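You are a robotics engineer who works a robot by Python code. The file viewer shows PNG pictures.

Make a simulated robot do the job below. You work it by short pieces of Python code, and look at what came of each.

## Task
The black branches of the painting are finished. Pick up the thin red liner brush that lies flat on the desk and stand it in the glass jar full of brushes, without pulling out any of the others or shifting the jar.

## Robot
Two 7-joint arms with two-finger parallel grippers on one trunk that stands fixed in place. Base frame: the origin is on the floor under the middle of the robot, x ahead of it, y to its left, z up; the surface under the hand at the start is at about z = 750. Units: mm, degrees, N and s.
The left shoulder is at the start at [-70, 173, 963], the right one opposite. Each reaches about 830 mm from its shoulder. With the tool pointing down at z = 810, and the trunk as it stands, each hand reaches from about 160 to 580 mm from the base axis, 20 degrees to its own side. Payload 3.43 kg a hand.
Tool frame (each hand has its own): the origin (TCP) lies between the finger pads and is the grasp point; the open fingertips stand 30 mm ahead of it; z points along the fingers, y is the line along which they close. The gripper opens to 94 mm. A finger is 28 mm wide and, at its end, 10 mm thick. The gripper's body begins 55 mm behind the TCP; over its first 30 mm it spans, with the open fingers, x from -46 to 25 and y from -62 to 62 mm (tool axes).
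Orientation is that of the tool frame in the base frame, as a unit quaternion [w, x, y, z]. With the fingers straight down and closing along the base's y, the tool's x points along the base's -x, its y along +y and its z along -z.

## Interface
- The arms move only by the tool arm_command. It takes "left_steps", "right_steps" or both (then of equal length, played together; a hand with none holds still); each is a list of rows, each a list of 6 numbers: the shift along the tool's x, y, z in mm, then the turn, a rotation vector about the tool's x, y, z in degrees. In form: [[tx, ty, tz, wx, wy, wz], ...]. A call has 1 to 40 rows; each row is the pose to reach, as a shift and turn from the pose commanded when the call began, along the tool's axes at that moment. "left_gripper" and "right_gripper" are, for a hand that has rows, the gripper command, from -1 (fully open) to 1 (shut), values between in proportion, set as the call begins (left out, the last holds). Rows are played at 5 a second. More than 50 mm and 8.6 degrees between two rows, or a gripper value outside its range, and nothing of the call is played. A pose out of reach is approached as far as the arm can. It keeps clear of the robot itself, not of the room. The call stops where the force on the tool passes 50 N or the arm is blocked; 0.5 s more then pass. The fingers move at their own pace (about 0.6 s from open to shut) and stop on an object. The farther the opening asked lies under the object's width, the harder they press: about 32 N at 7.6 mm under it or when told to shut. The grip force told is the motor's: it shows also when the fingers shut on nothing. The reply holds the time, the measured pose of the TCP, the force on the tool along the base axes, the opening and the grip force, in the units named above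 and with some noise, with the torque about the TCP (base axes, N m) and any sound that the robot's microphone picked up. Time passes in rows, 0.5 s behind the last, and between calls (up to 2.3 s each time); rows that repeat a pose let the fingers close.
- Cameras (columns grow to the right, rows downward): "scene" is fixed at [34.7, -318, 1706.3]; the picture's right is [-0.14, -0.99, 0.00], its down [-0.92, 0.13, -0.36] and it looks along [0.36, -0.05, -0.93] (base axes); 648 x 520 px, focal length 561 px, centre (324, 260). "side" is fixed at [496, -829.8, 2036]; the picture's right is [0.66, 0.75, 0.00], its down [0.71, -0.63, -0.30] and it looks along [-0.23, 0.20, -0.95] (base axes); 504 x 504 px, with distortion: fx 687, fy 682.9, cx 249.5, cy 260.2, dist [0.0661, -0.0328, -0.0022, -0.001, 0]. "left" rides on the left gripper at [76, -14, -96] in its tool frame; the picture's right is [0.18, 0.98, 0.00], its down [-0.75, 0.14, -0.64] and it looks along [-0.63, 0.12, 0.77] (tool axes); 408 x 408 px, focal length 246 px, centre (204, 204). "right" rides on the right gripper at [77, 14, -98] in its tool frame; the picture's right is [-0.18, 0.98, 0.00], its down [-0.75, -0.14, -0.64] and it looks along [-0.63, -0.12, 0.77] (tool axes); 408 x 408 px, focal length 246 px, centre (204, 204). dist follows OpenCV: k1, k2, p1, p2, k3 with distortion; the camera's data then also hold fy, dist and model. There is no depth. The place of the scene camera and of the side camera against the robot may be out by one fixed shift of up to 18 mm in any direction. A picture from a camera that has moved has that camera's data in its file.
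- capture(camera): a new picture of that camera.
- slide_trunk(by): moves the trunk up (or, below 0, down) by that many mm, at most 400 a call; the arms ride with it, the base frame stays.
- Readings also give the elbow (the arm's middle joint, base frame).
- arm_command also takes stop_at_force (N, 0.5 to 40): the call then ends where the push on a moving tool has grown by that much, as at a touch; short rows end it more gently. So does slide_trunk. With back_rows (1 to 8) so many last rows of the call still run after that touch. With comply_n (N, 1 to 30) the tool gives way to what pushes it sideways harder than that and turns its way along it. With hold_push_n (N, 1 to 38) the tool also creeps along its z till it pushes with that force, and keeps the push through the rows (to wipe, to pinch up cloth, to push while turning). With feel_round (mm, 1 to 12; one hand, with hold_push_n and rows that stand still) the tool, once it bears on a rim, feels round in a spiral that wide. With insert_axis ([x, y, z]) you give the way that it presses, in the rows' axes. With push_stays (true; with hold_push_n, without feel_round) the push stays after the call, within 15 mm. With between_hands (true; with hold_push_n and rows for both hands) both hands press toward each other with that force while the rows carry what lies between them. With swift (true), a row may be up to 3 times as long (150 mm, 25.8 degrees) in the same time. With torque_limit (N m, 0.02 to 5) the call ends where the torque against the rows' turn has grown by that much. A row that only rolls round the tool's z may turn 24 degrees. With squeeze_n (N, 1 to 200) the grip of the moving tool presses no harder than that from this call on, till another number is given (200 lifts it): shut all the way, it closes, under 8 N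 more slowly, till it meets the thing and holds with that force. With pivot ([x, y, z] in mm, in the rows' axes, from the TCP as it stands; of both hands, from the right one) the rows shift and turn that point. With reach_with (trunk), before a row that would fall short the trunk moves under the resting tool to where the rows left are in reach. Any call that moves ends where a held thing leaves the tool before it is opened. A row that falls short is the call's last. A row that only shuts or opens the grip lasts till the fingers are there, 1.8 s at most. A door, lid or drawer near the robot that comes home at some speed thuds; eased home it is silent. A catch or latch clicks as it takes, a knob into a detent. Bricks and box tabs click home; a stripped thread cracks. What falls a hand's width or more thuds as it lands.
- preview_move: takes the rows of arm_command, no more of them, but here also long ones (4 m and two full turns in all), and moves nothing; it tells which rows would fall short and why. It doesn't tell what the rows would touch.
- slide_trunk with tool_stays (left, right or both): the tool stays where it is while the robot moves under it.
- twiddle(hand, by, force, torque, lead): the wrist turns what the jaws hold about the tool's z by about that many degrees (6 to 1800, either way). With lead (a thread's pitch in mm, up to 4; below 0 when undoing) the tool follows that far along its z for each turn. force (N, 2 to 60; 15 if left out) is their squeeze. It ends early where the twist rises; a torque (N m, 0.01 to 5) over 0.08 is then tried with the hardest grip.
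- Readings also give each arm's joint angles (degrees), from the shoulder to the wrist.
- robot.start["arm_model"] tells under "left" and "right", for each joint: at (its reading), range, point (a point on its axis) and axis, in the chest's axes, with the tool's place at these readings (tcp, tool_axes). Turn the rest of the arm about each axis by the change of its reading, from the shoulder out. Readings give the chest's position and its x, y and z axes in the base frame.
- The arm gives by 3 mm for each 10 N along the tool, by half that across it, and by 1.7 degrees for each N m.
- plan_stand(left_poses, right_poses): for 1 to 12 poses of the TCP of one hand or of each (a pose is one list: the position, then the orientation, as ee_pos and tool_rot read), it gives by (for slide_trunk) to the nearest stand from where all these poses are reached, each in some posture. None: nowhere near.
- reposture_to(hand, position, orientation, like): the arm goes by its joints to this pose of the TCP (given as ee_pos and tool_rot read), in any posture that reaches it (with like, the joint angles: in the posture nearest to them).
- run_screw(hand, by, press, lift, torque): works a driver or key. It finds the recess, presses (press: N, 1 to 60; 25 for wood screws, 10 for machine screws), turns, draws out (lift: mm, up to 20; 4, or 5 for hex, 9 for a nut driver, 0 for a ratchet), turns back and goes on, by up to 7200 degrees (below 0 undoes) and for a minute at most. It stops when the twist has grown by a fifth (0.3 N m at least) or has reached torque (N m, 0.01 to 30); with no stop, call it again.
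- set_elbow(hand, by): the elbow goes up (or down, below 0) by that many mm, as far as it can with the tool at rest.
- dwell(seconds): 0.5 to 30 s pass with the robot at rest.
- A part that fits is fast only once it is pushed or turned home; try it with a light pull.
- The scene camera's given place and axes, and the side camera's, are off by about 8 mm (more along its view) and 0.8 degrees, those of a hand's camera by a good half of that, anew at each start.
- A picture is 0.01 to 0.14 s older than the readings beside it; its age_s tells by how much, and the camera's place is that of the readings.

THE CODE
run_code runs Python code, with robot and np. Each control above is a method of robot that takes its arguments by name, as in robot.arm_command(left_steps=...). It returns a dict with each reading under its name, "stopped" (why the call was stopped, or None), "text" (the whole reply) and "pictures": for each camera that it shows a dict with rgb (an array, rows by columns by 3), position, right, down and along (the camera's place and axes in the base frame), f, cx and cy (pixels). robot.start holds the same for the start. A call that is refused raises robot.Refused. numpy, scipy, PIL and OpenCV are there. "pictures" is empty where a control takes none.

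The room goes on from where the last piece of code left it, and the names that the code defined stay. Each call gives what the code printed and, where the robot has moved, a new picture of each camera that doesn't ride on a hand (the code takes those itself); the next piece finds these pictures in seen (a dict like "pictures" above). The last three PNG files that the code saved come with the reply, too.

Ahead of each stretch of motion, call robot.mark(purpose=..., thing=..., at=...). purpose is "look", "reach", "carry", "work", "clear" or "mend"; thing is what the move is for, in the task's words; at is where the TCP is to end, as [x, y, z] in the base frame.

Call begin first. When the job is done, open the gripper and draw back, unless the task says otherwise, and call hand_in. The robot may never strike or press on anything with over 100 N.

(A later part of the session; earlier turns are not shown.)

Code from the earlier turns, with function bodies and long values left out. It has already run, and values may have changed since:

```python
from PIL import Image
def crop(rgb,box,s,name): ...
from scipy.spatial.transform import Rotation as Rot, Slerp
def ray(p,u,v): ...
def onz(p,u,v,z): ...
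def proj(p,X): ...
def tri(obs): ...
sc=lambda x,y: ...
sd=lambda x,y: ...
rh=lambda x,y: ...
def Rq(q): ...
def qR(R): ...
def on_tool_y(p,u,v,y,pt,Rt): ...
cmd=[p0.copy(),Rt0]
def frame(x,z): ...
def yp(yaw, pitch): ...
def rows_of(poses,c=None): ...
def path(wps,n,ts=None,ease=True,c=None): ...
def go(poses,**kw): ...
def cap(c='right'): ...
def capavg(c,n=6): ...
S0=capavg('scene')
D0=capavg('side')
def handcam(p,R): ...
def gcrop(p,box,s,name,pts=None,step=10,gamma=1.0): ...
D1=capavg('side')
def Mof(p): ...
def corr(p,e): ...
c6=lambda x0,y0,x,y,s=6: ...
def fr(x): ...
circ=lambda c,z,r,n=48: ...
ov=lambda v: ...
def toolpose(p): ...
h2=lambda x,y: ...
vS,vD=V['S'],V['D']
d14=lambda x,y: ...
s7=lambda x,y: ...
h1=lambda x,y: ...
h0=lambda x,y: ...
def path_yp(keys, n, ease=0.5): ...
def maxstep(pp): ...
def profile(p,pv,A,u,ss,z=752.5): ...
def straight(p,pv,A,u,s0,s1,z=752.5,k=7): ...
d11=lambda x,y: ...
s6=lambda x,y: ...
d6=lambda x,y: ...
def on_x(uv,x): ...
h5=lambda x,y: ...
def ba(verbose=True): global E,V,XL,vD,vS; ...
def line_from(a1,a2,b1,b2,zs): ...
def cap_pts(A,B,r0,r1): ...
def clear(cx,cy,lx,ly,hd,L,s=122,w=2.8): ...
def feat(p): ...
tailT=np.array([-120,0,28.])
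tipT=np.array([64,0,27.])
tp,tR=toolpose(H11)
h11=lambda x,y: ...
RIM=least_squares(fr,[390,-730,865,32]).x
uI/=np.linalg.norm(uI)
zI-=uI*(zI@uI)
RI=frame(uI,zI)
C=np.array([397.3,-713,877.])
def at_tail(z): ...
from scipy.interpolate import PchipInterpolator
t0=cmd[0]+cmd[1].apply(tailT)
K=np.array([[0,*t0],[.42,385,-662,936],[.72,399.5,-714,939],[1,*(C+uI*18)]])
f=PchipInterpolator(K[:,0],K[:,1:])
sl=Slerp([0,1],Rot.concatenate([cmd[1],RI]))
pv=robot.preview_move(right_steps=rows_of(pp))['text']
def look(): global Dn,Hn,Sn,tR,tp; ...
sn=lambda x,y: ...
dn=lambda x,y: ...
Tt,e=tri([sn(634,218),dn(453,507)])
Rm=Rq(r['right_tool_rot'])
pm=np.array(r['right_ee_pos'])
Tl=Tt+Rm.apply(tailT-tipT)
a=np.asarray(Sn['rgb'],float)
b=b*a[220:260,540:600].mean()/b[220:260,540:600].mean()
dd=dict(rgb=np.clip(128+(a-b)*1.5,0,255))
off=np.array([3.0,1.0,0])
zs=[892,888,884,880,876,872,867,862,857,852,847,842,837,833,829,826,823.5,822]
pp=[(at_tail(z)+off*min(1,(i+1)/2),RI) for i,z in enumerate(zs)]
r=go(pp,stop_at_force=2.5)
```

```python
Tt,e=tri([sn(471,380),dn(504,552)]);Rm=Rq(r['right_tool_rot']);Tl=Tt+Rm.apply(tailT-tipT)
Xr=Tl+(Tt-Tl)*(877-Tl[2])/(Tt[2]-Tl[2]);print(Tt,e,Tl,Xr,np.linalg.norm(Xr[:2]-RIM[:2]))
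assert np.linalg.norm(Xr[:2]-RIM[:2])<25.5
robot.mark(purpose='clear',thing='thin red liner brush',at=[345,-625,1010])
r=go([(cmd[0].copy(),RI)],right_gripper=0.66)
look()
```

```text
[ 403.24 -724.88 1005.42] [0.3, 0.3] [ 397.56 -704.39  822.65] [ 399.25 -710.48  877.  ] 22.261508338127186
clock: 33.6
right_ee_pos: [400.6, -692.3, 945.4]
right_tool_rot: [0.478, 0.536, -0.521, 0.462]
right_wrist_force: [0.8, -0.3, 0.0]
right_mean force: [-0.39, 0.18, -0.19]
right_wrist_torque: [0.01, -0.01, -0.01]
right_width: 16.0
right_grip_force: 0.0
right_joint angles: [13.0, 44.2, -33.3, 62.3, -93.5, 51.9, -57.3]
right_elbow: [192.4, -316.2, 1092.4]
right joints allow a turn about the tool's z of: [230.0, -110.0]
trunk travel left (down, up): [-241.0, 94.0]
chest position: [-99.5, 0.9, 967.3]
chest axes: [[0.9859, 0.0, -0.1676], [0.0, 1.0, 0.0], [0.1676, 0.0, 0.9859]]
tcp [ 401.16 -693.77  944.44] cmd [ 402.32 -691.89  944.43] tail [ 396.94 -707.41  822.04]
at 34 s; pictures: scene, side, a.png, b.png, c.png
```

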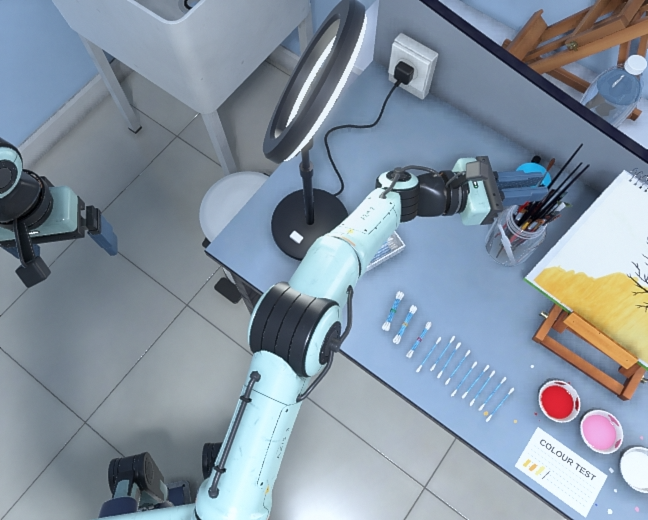

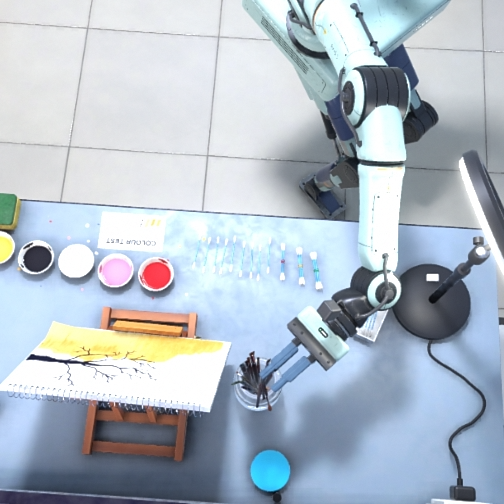

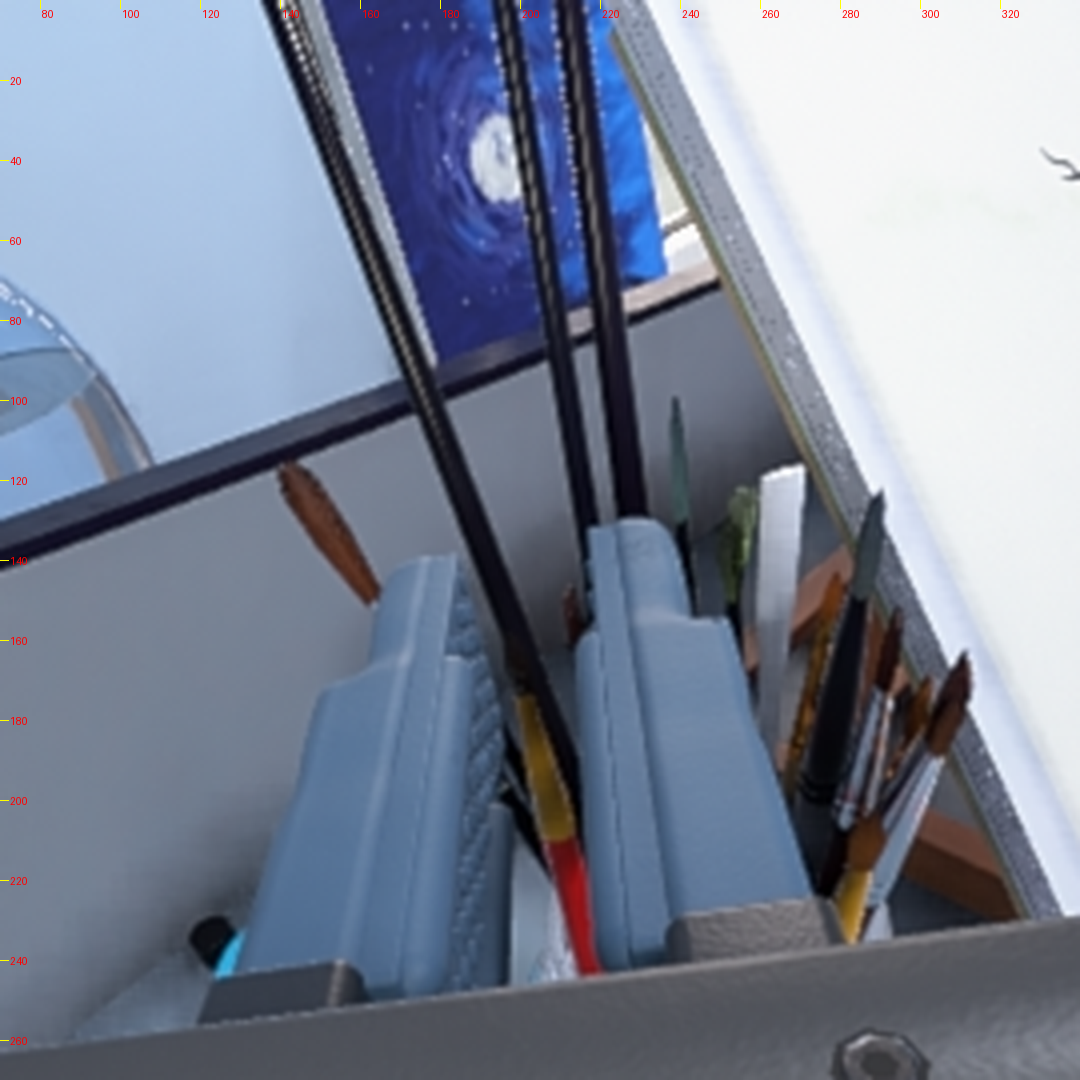

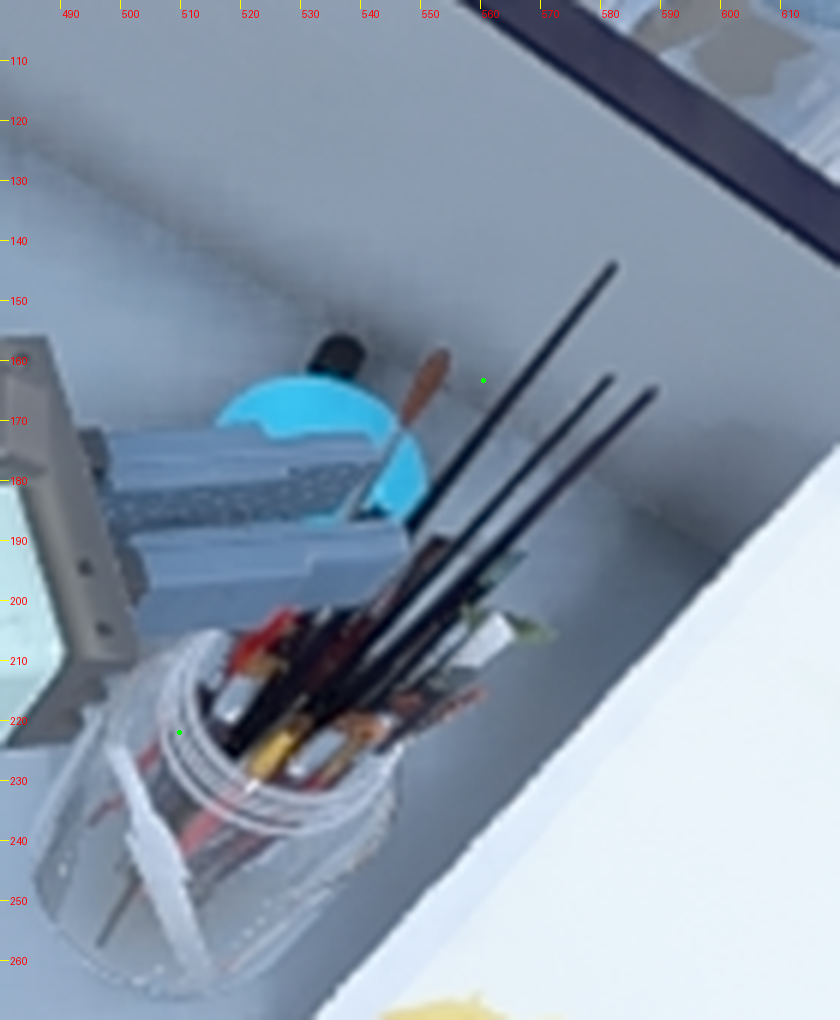

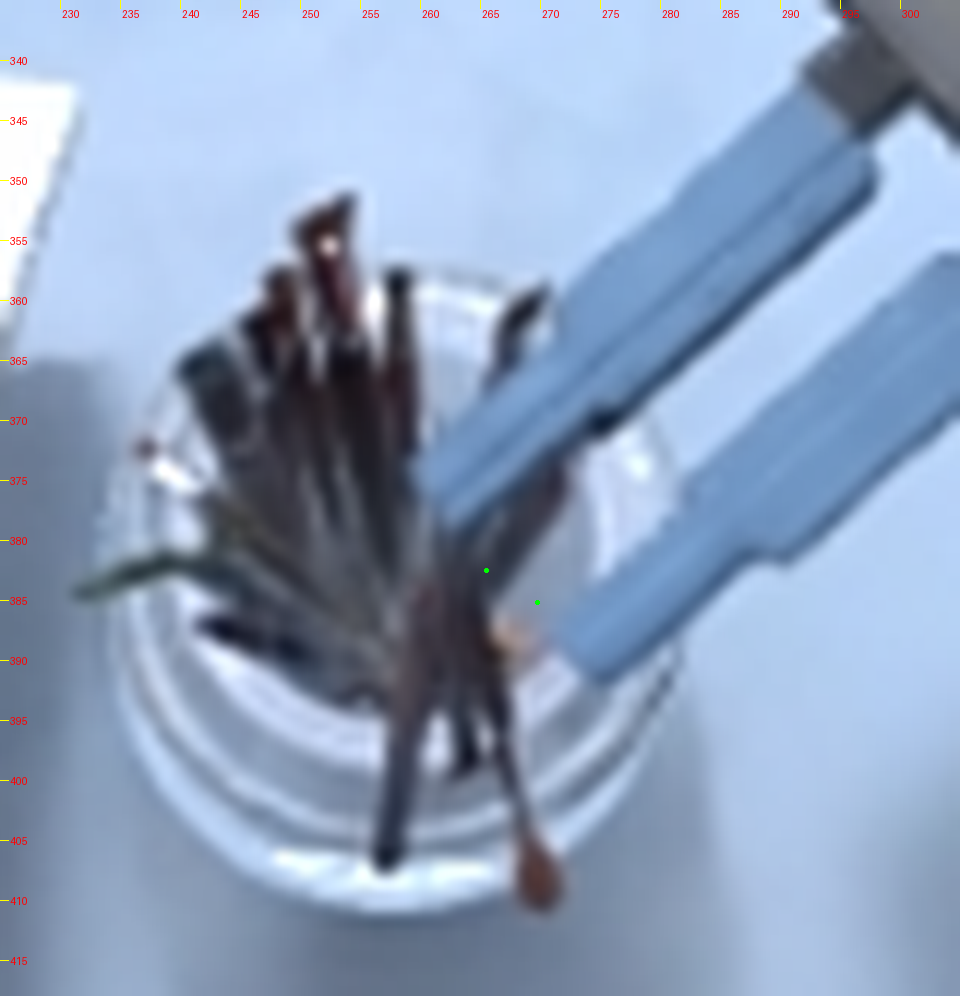

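```python
robot.mark(purpose='clear',thing='thin red liner brush',at=[325,-590,1040])
b0=cmd[0].copy()
r=go([(b0+np.array(d),RI) for d in [(0,4,3),(0,12,10),(-3,22,21),(-9,32,33)]])
assert r['stopped'] is None
pp=path([(np.array([325,-590,1040.]),yp(268,52))],7);print(maxstep(pp),[(p+R.apply([0,0,-205])).round().tolist() for p,R in pp])
r=go(pp,right_gripper=-1.0)
Hn=capavg('right');Sn=capavg('scene');Dn=capavg('side')
gcrop(Hn,(0,0,330,270),3.5,'a.png',step=20)
def pair(A,B,box,s,name):
    ims=[Image.fromarray(np.asarray(p['rgb']).astype(np.uint8)).crop(box) for p in (A,B)];ims=[np.asarray(i.resize((i.width*s,i.height*s),Image.LANCZOS)) for i in ims];Image.fromarray(np.hstack(ims)).save(name)
pair(S0,Sn,(478,135,598,275),6,'b.png');pair(D0,Dn,(225,345,290,418),10,'c.png')
```

```text
clock: 35.1
right_ee_pos: [391.9, -658.6, 977.1]
right_tool_rot: [0.478, 0.536, -0.521, 0.462]
right_wrist_force: [0.5, 0.6, 0.0]
right_wrist_torque: [-0.06, 0.0, 0.02]
right_width: 16.0
right_grip_force: 0.0
right_joint angles: [6.2, 37.0, -34.7, 72.0, -96.1, 55.3, -55.9]
right_elbow: [175.2, -298.8, 1132.6]
right joints allow a turn about the tool's z of: [230.0, -110.0]
trunk travel left (down, up): [-241.0, 94.0]
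chest position: [-99.5, 0.9, 967.3]
chest axes: [[0.9858, 0.0, -0.1677], [0.0, 1.0, 0.0], [0.1677, 0.0, 0.9858]]
(np.float64(20.639111993657753), np.float64(5.566250773781359)) [[388.0, -451.0, 1019.0], [379.0, -444.0, 1043.0], [369.0, -438.0, 1072.0], [357.0, -433.0, 1102.0], [347.0, -430.0, 1129.0], [337.0, -429.0, 1151.0], [331.0, -429.0, 1166.0]]
clock: 37.1
right_ee_pos: [323.0, -589.2, 1040.8]
right_tool_rot: [-0.317, -0.623, 0.647, -0.304]
right_wrist_force: [0.2, 0.2, -0.3]
right_wrist_torque: [0.01, 0.02, -0.03]
right_width: 94.0
right_grip_force: 0.0
right_joint angles: [1.5, 10.6, -25.0, 81.8, -66.0, 60.4, -88.5]
right_elbow: [65.8, -296.3, 1229.7]
right joints allow a turn about the tool's z of: [260.0, -80.0]
trunk travel left (down, up): [-241.0, 94.0]
chest position: [-99.5, 0.9, 967.3]
chest axes: [[0.9858, 0.0, -0.1676], [0.0, 1.0, 0.0], [0.1676, 0.0, 0.9858]]
at 37 s; pictures: scene, side, a.png, b.png, c.png
```

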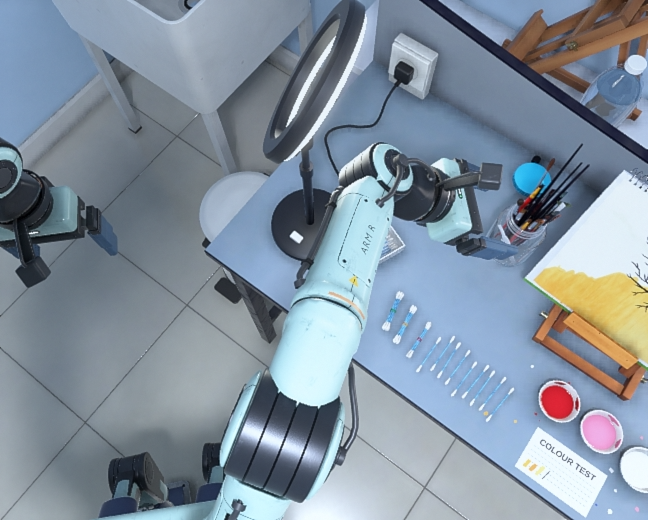

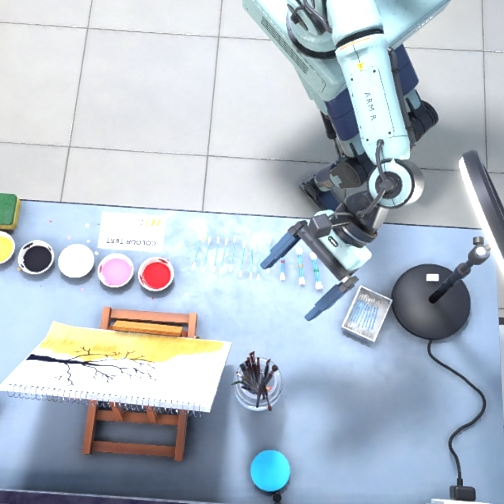

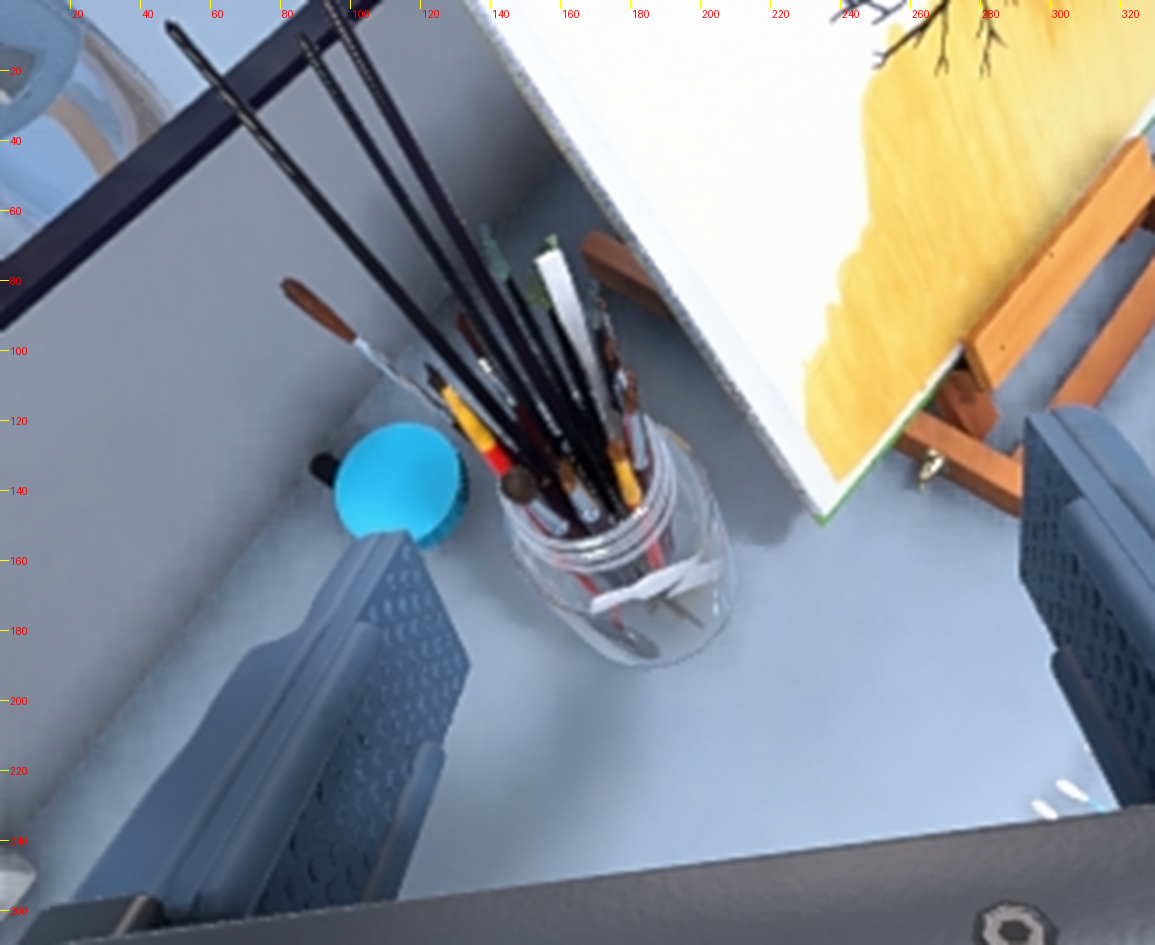

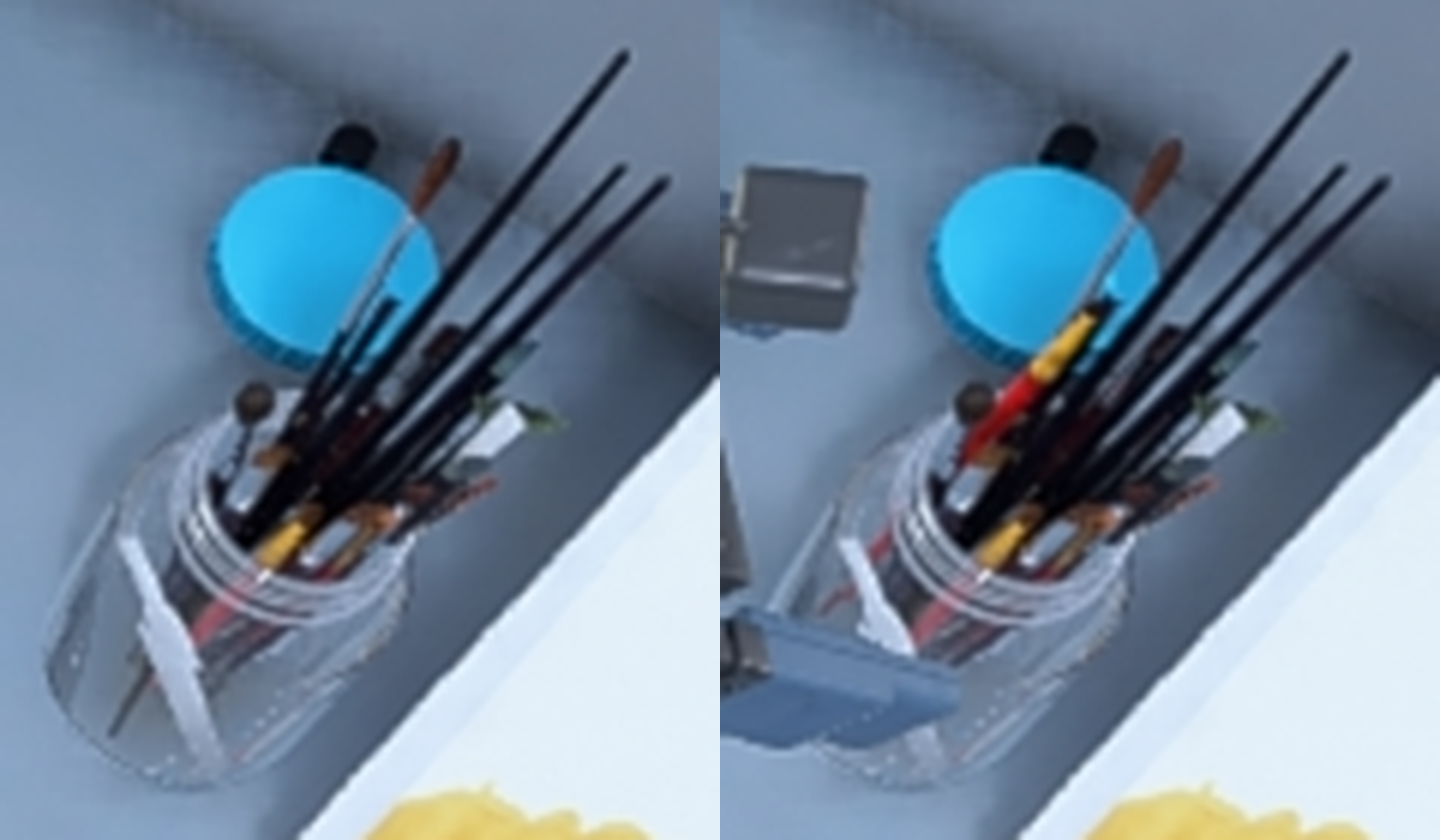

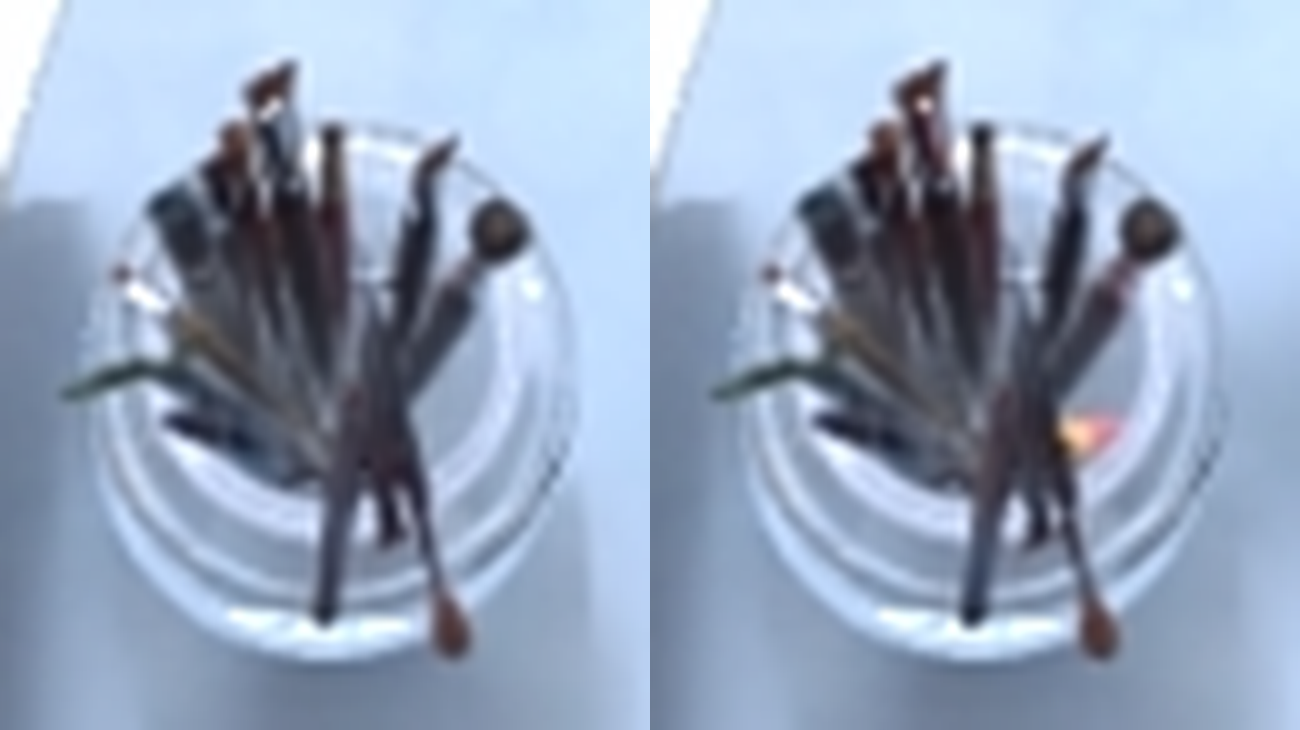

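```python
vh=corr(Hn,E['H'])
A,e1=tri([(vS,478+(822-720)/6,135+612/6),(vh,622/3.5,630/3.5)]);B,e2=tri([(vS,478+(1087-720)/6,135+312/6),(vh,446/3.5,390/3.5)])
print(A,e1,B,e2,'lean',np.degrees(np.arccos((B-A)[2]/np.linalg.norm(B-A))))
ims=[np.asarray(Image.fromarray(np.asarray(p['rgb']).astype(np.uint8)).crop((0,190,504,504)).resize((1134,706),Image.LANCZOS)) for p in (D0,Dn)]
Image.fromarray(np.vstack(ims)).save('a.png')
pair(D1,Dn,(320,270,410,355),7,'b.png')
```

```text
[ 395.73 -697.09  762.05] [0.2, 0.2] [ 403.32 -721.76  933.  ] [0.8, 0.8] lean 8.586283457180699
at 37 s; pictures: a.png, b.png
```

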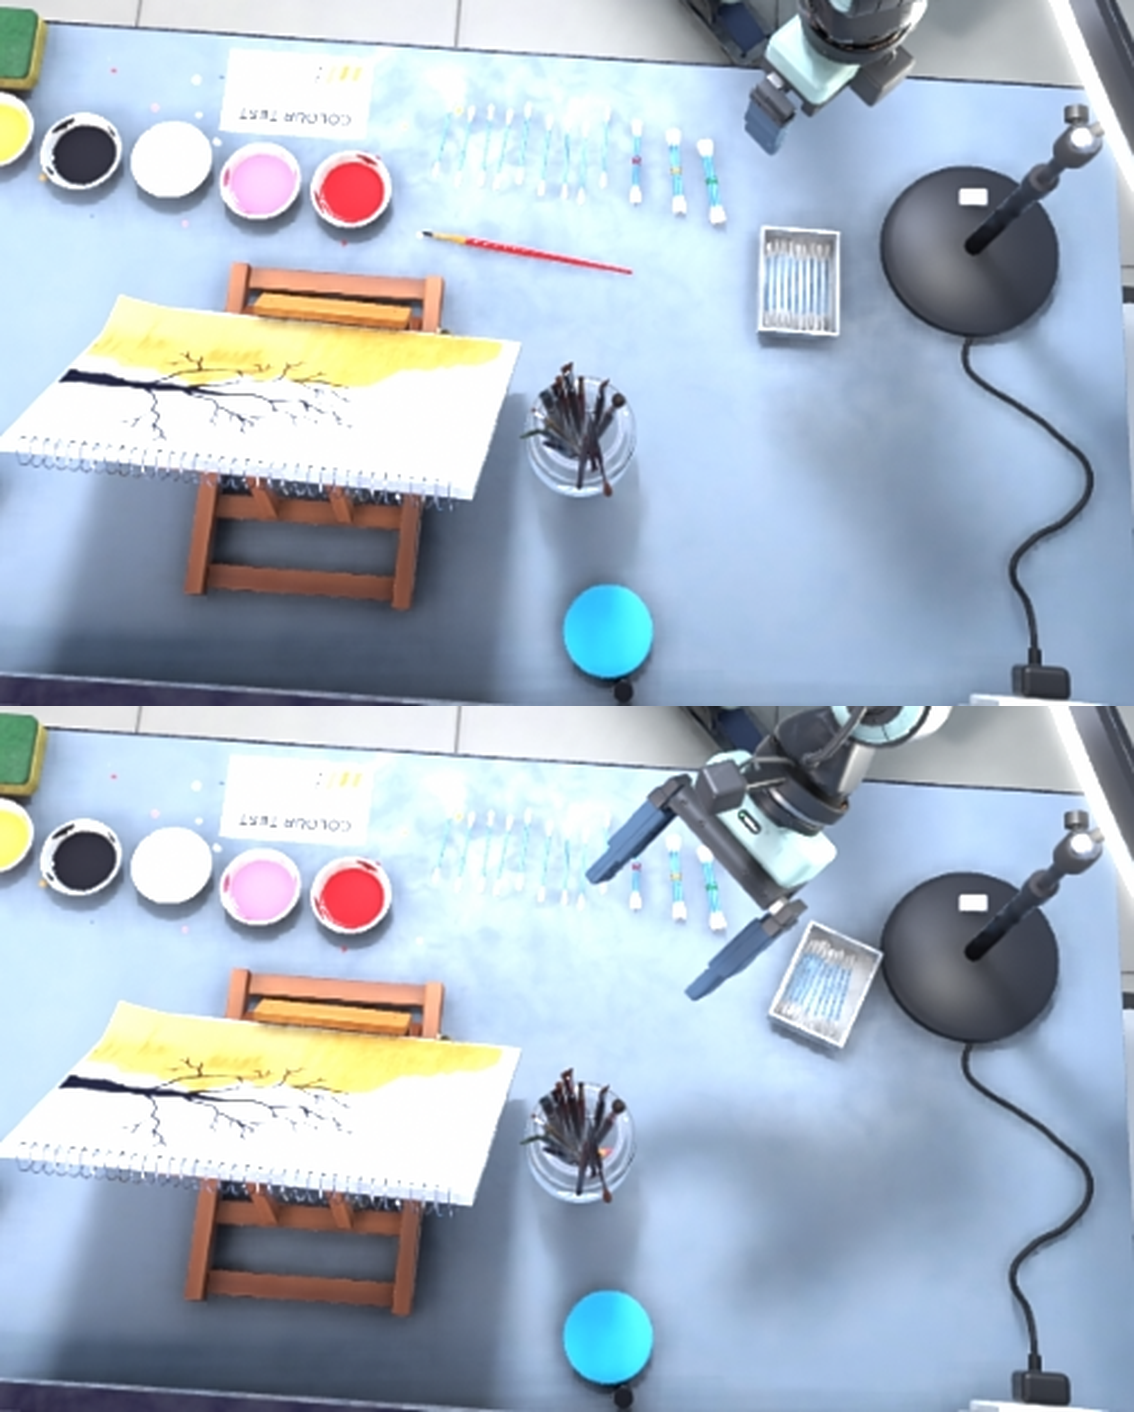

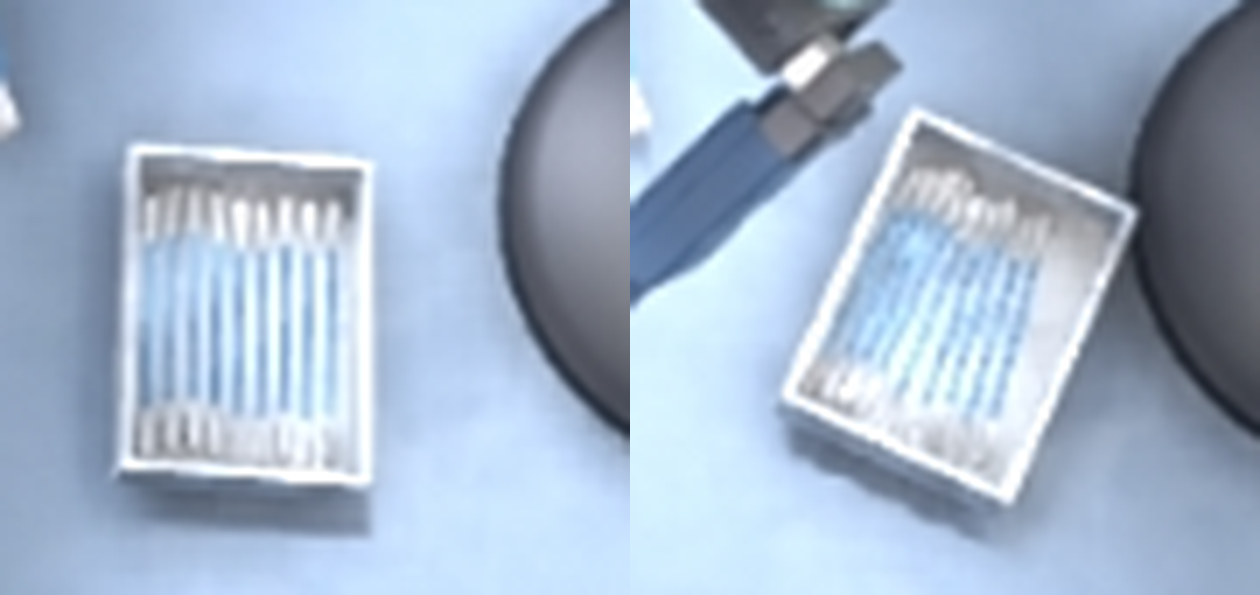

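Request:
hand_in()

```text
Handed in.
```

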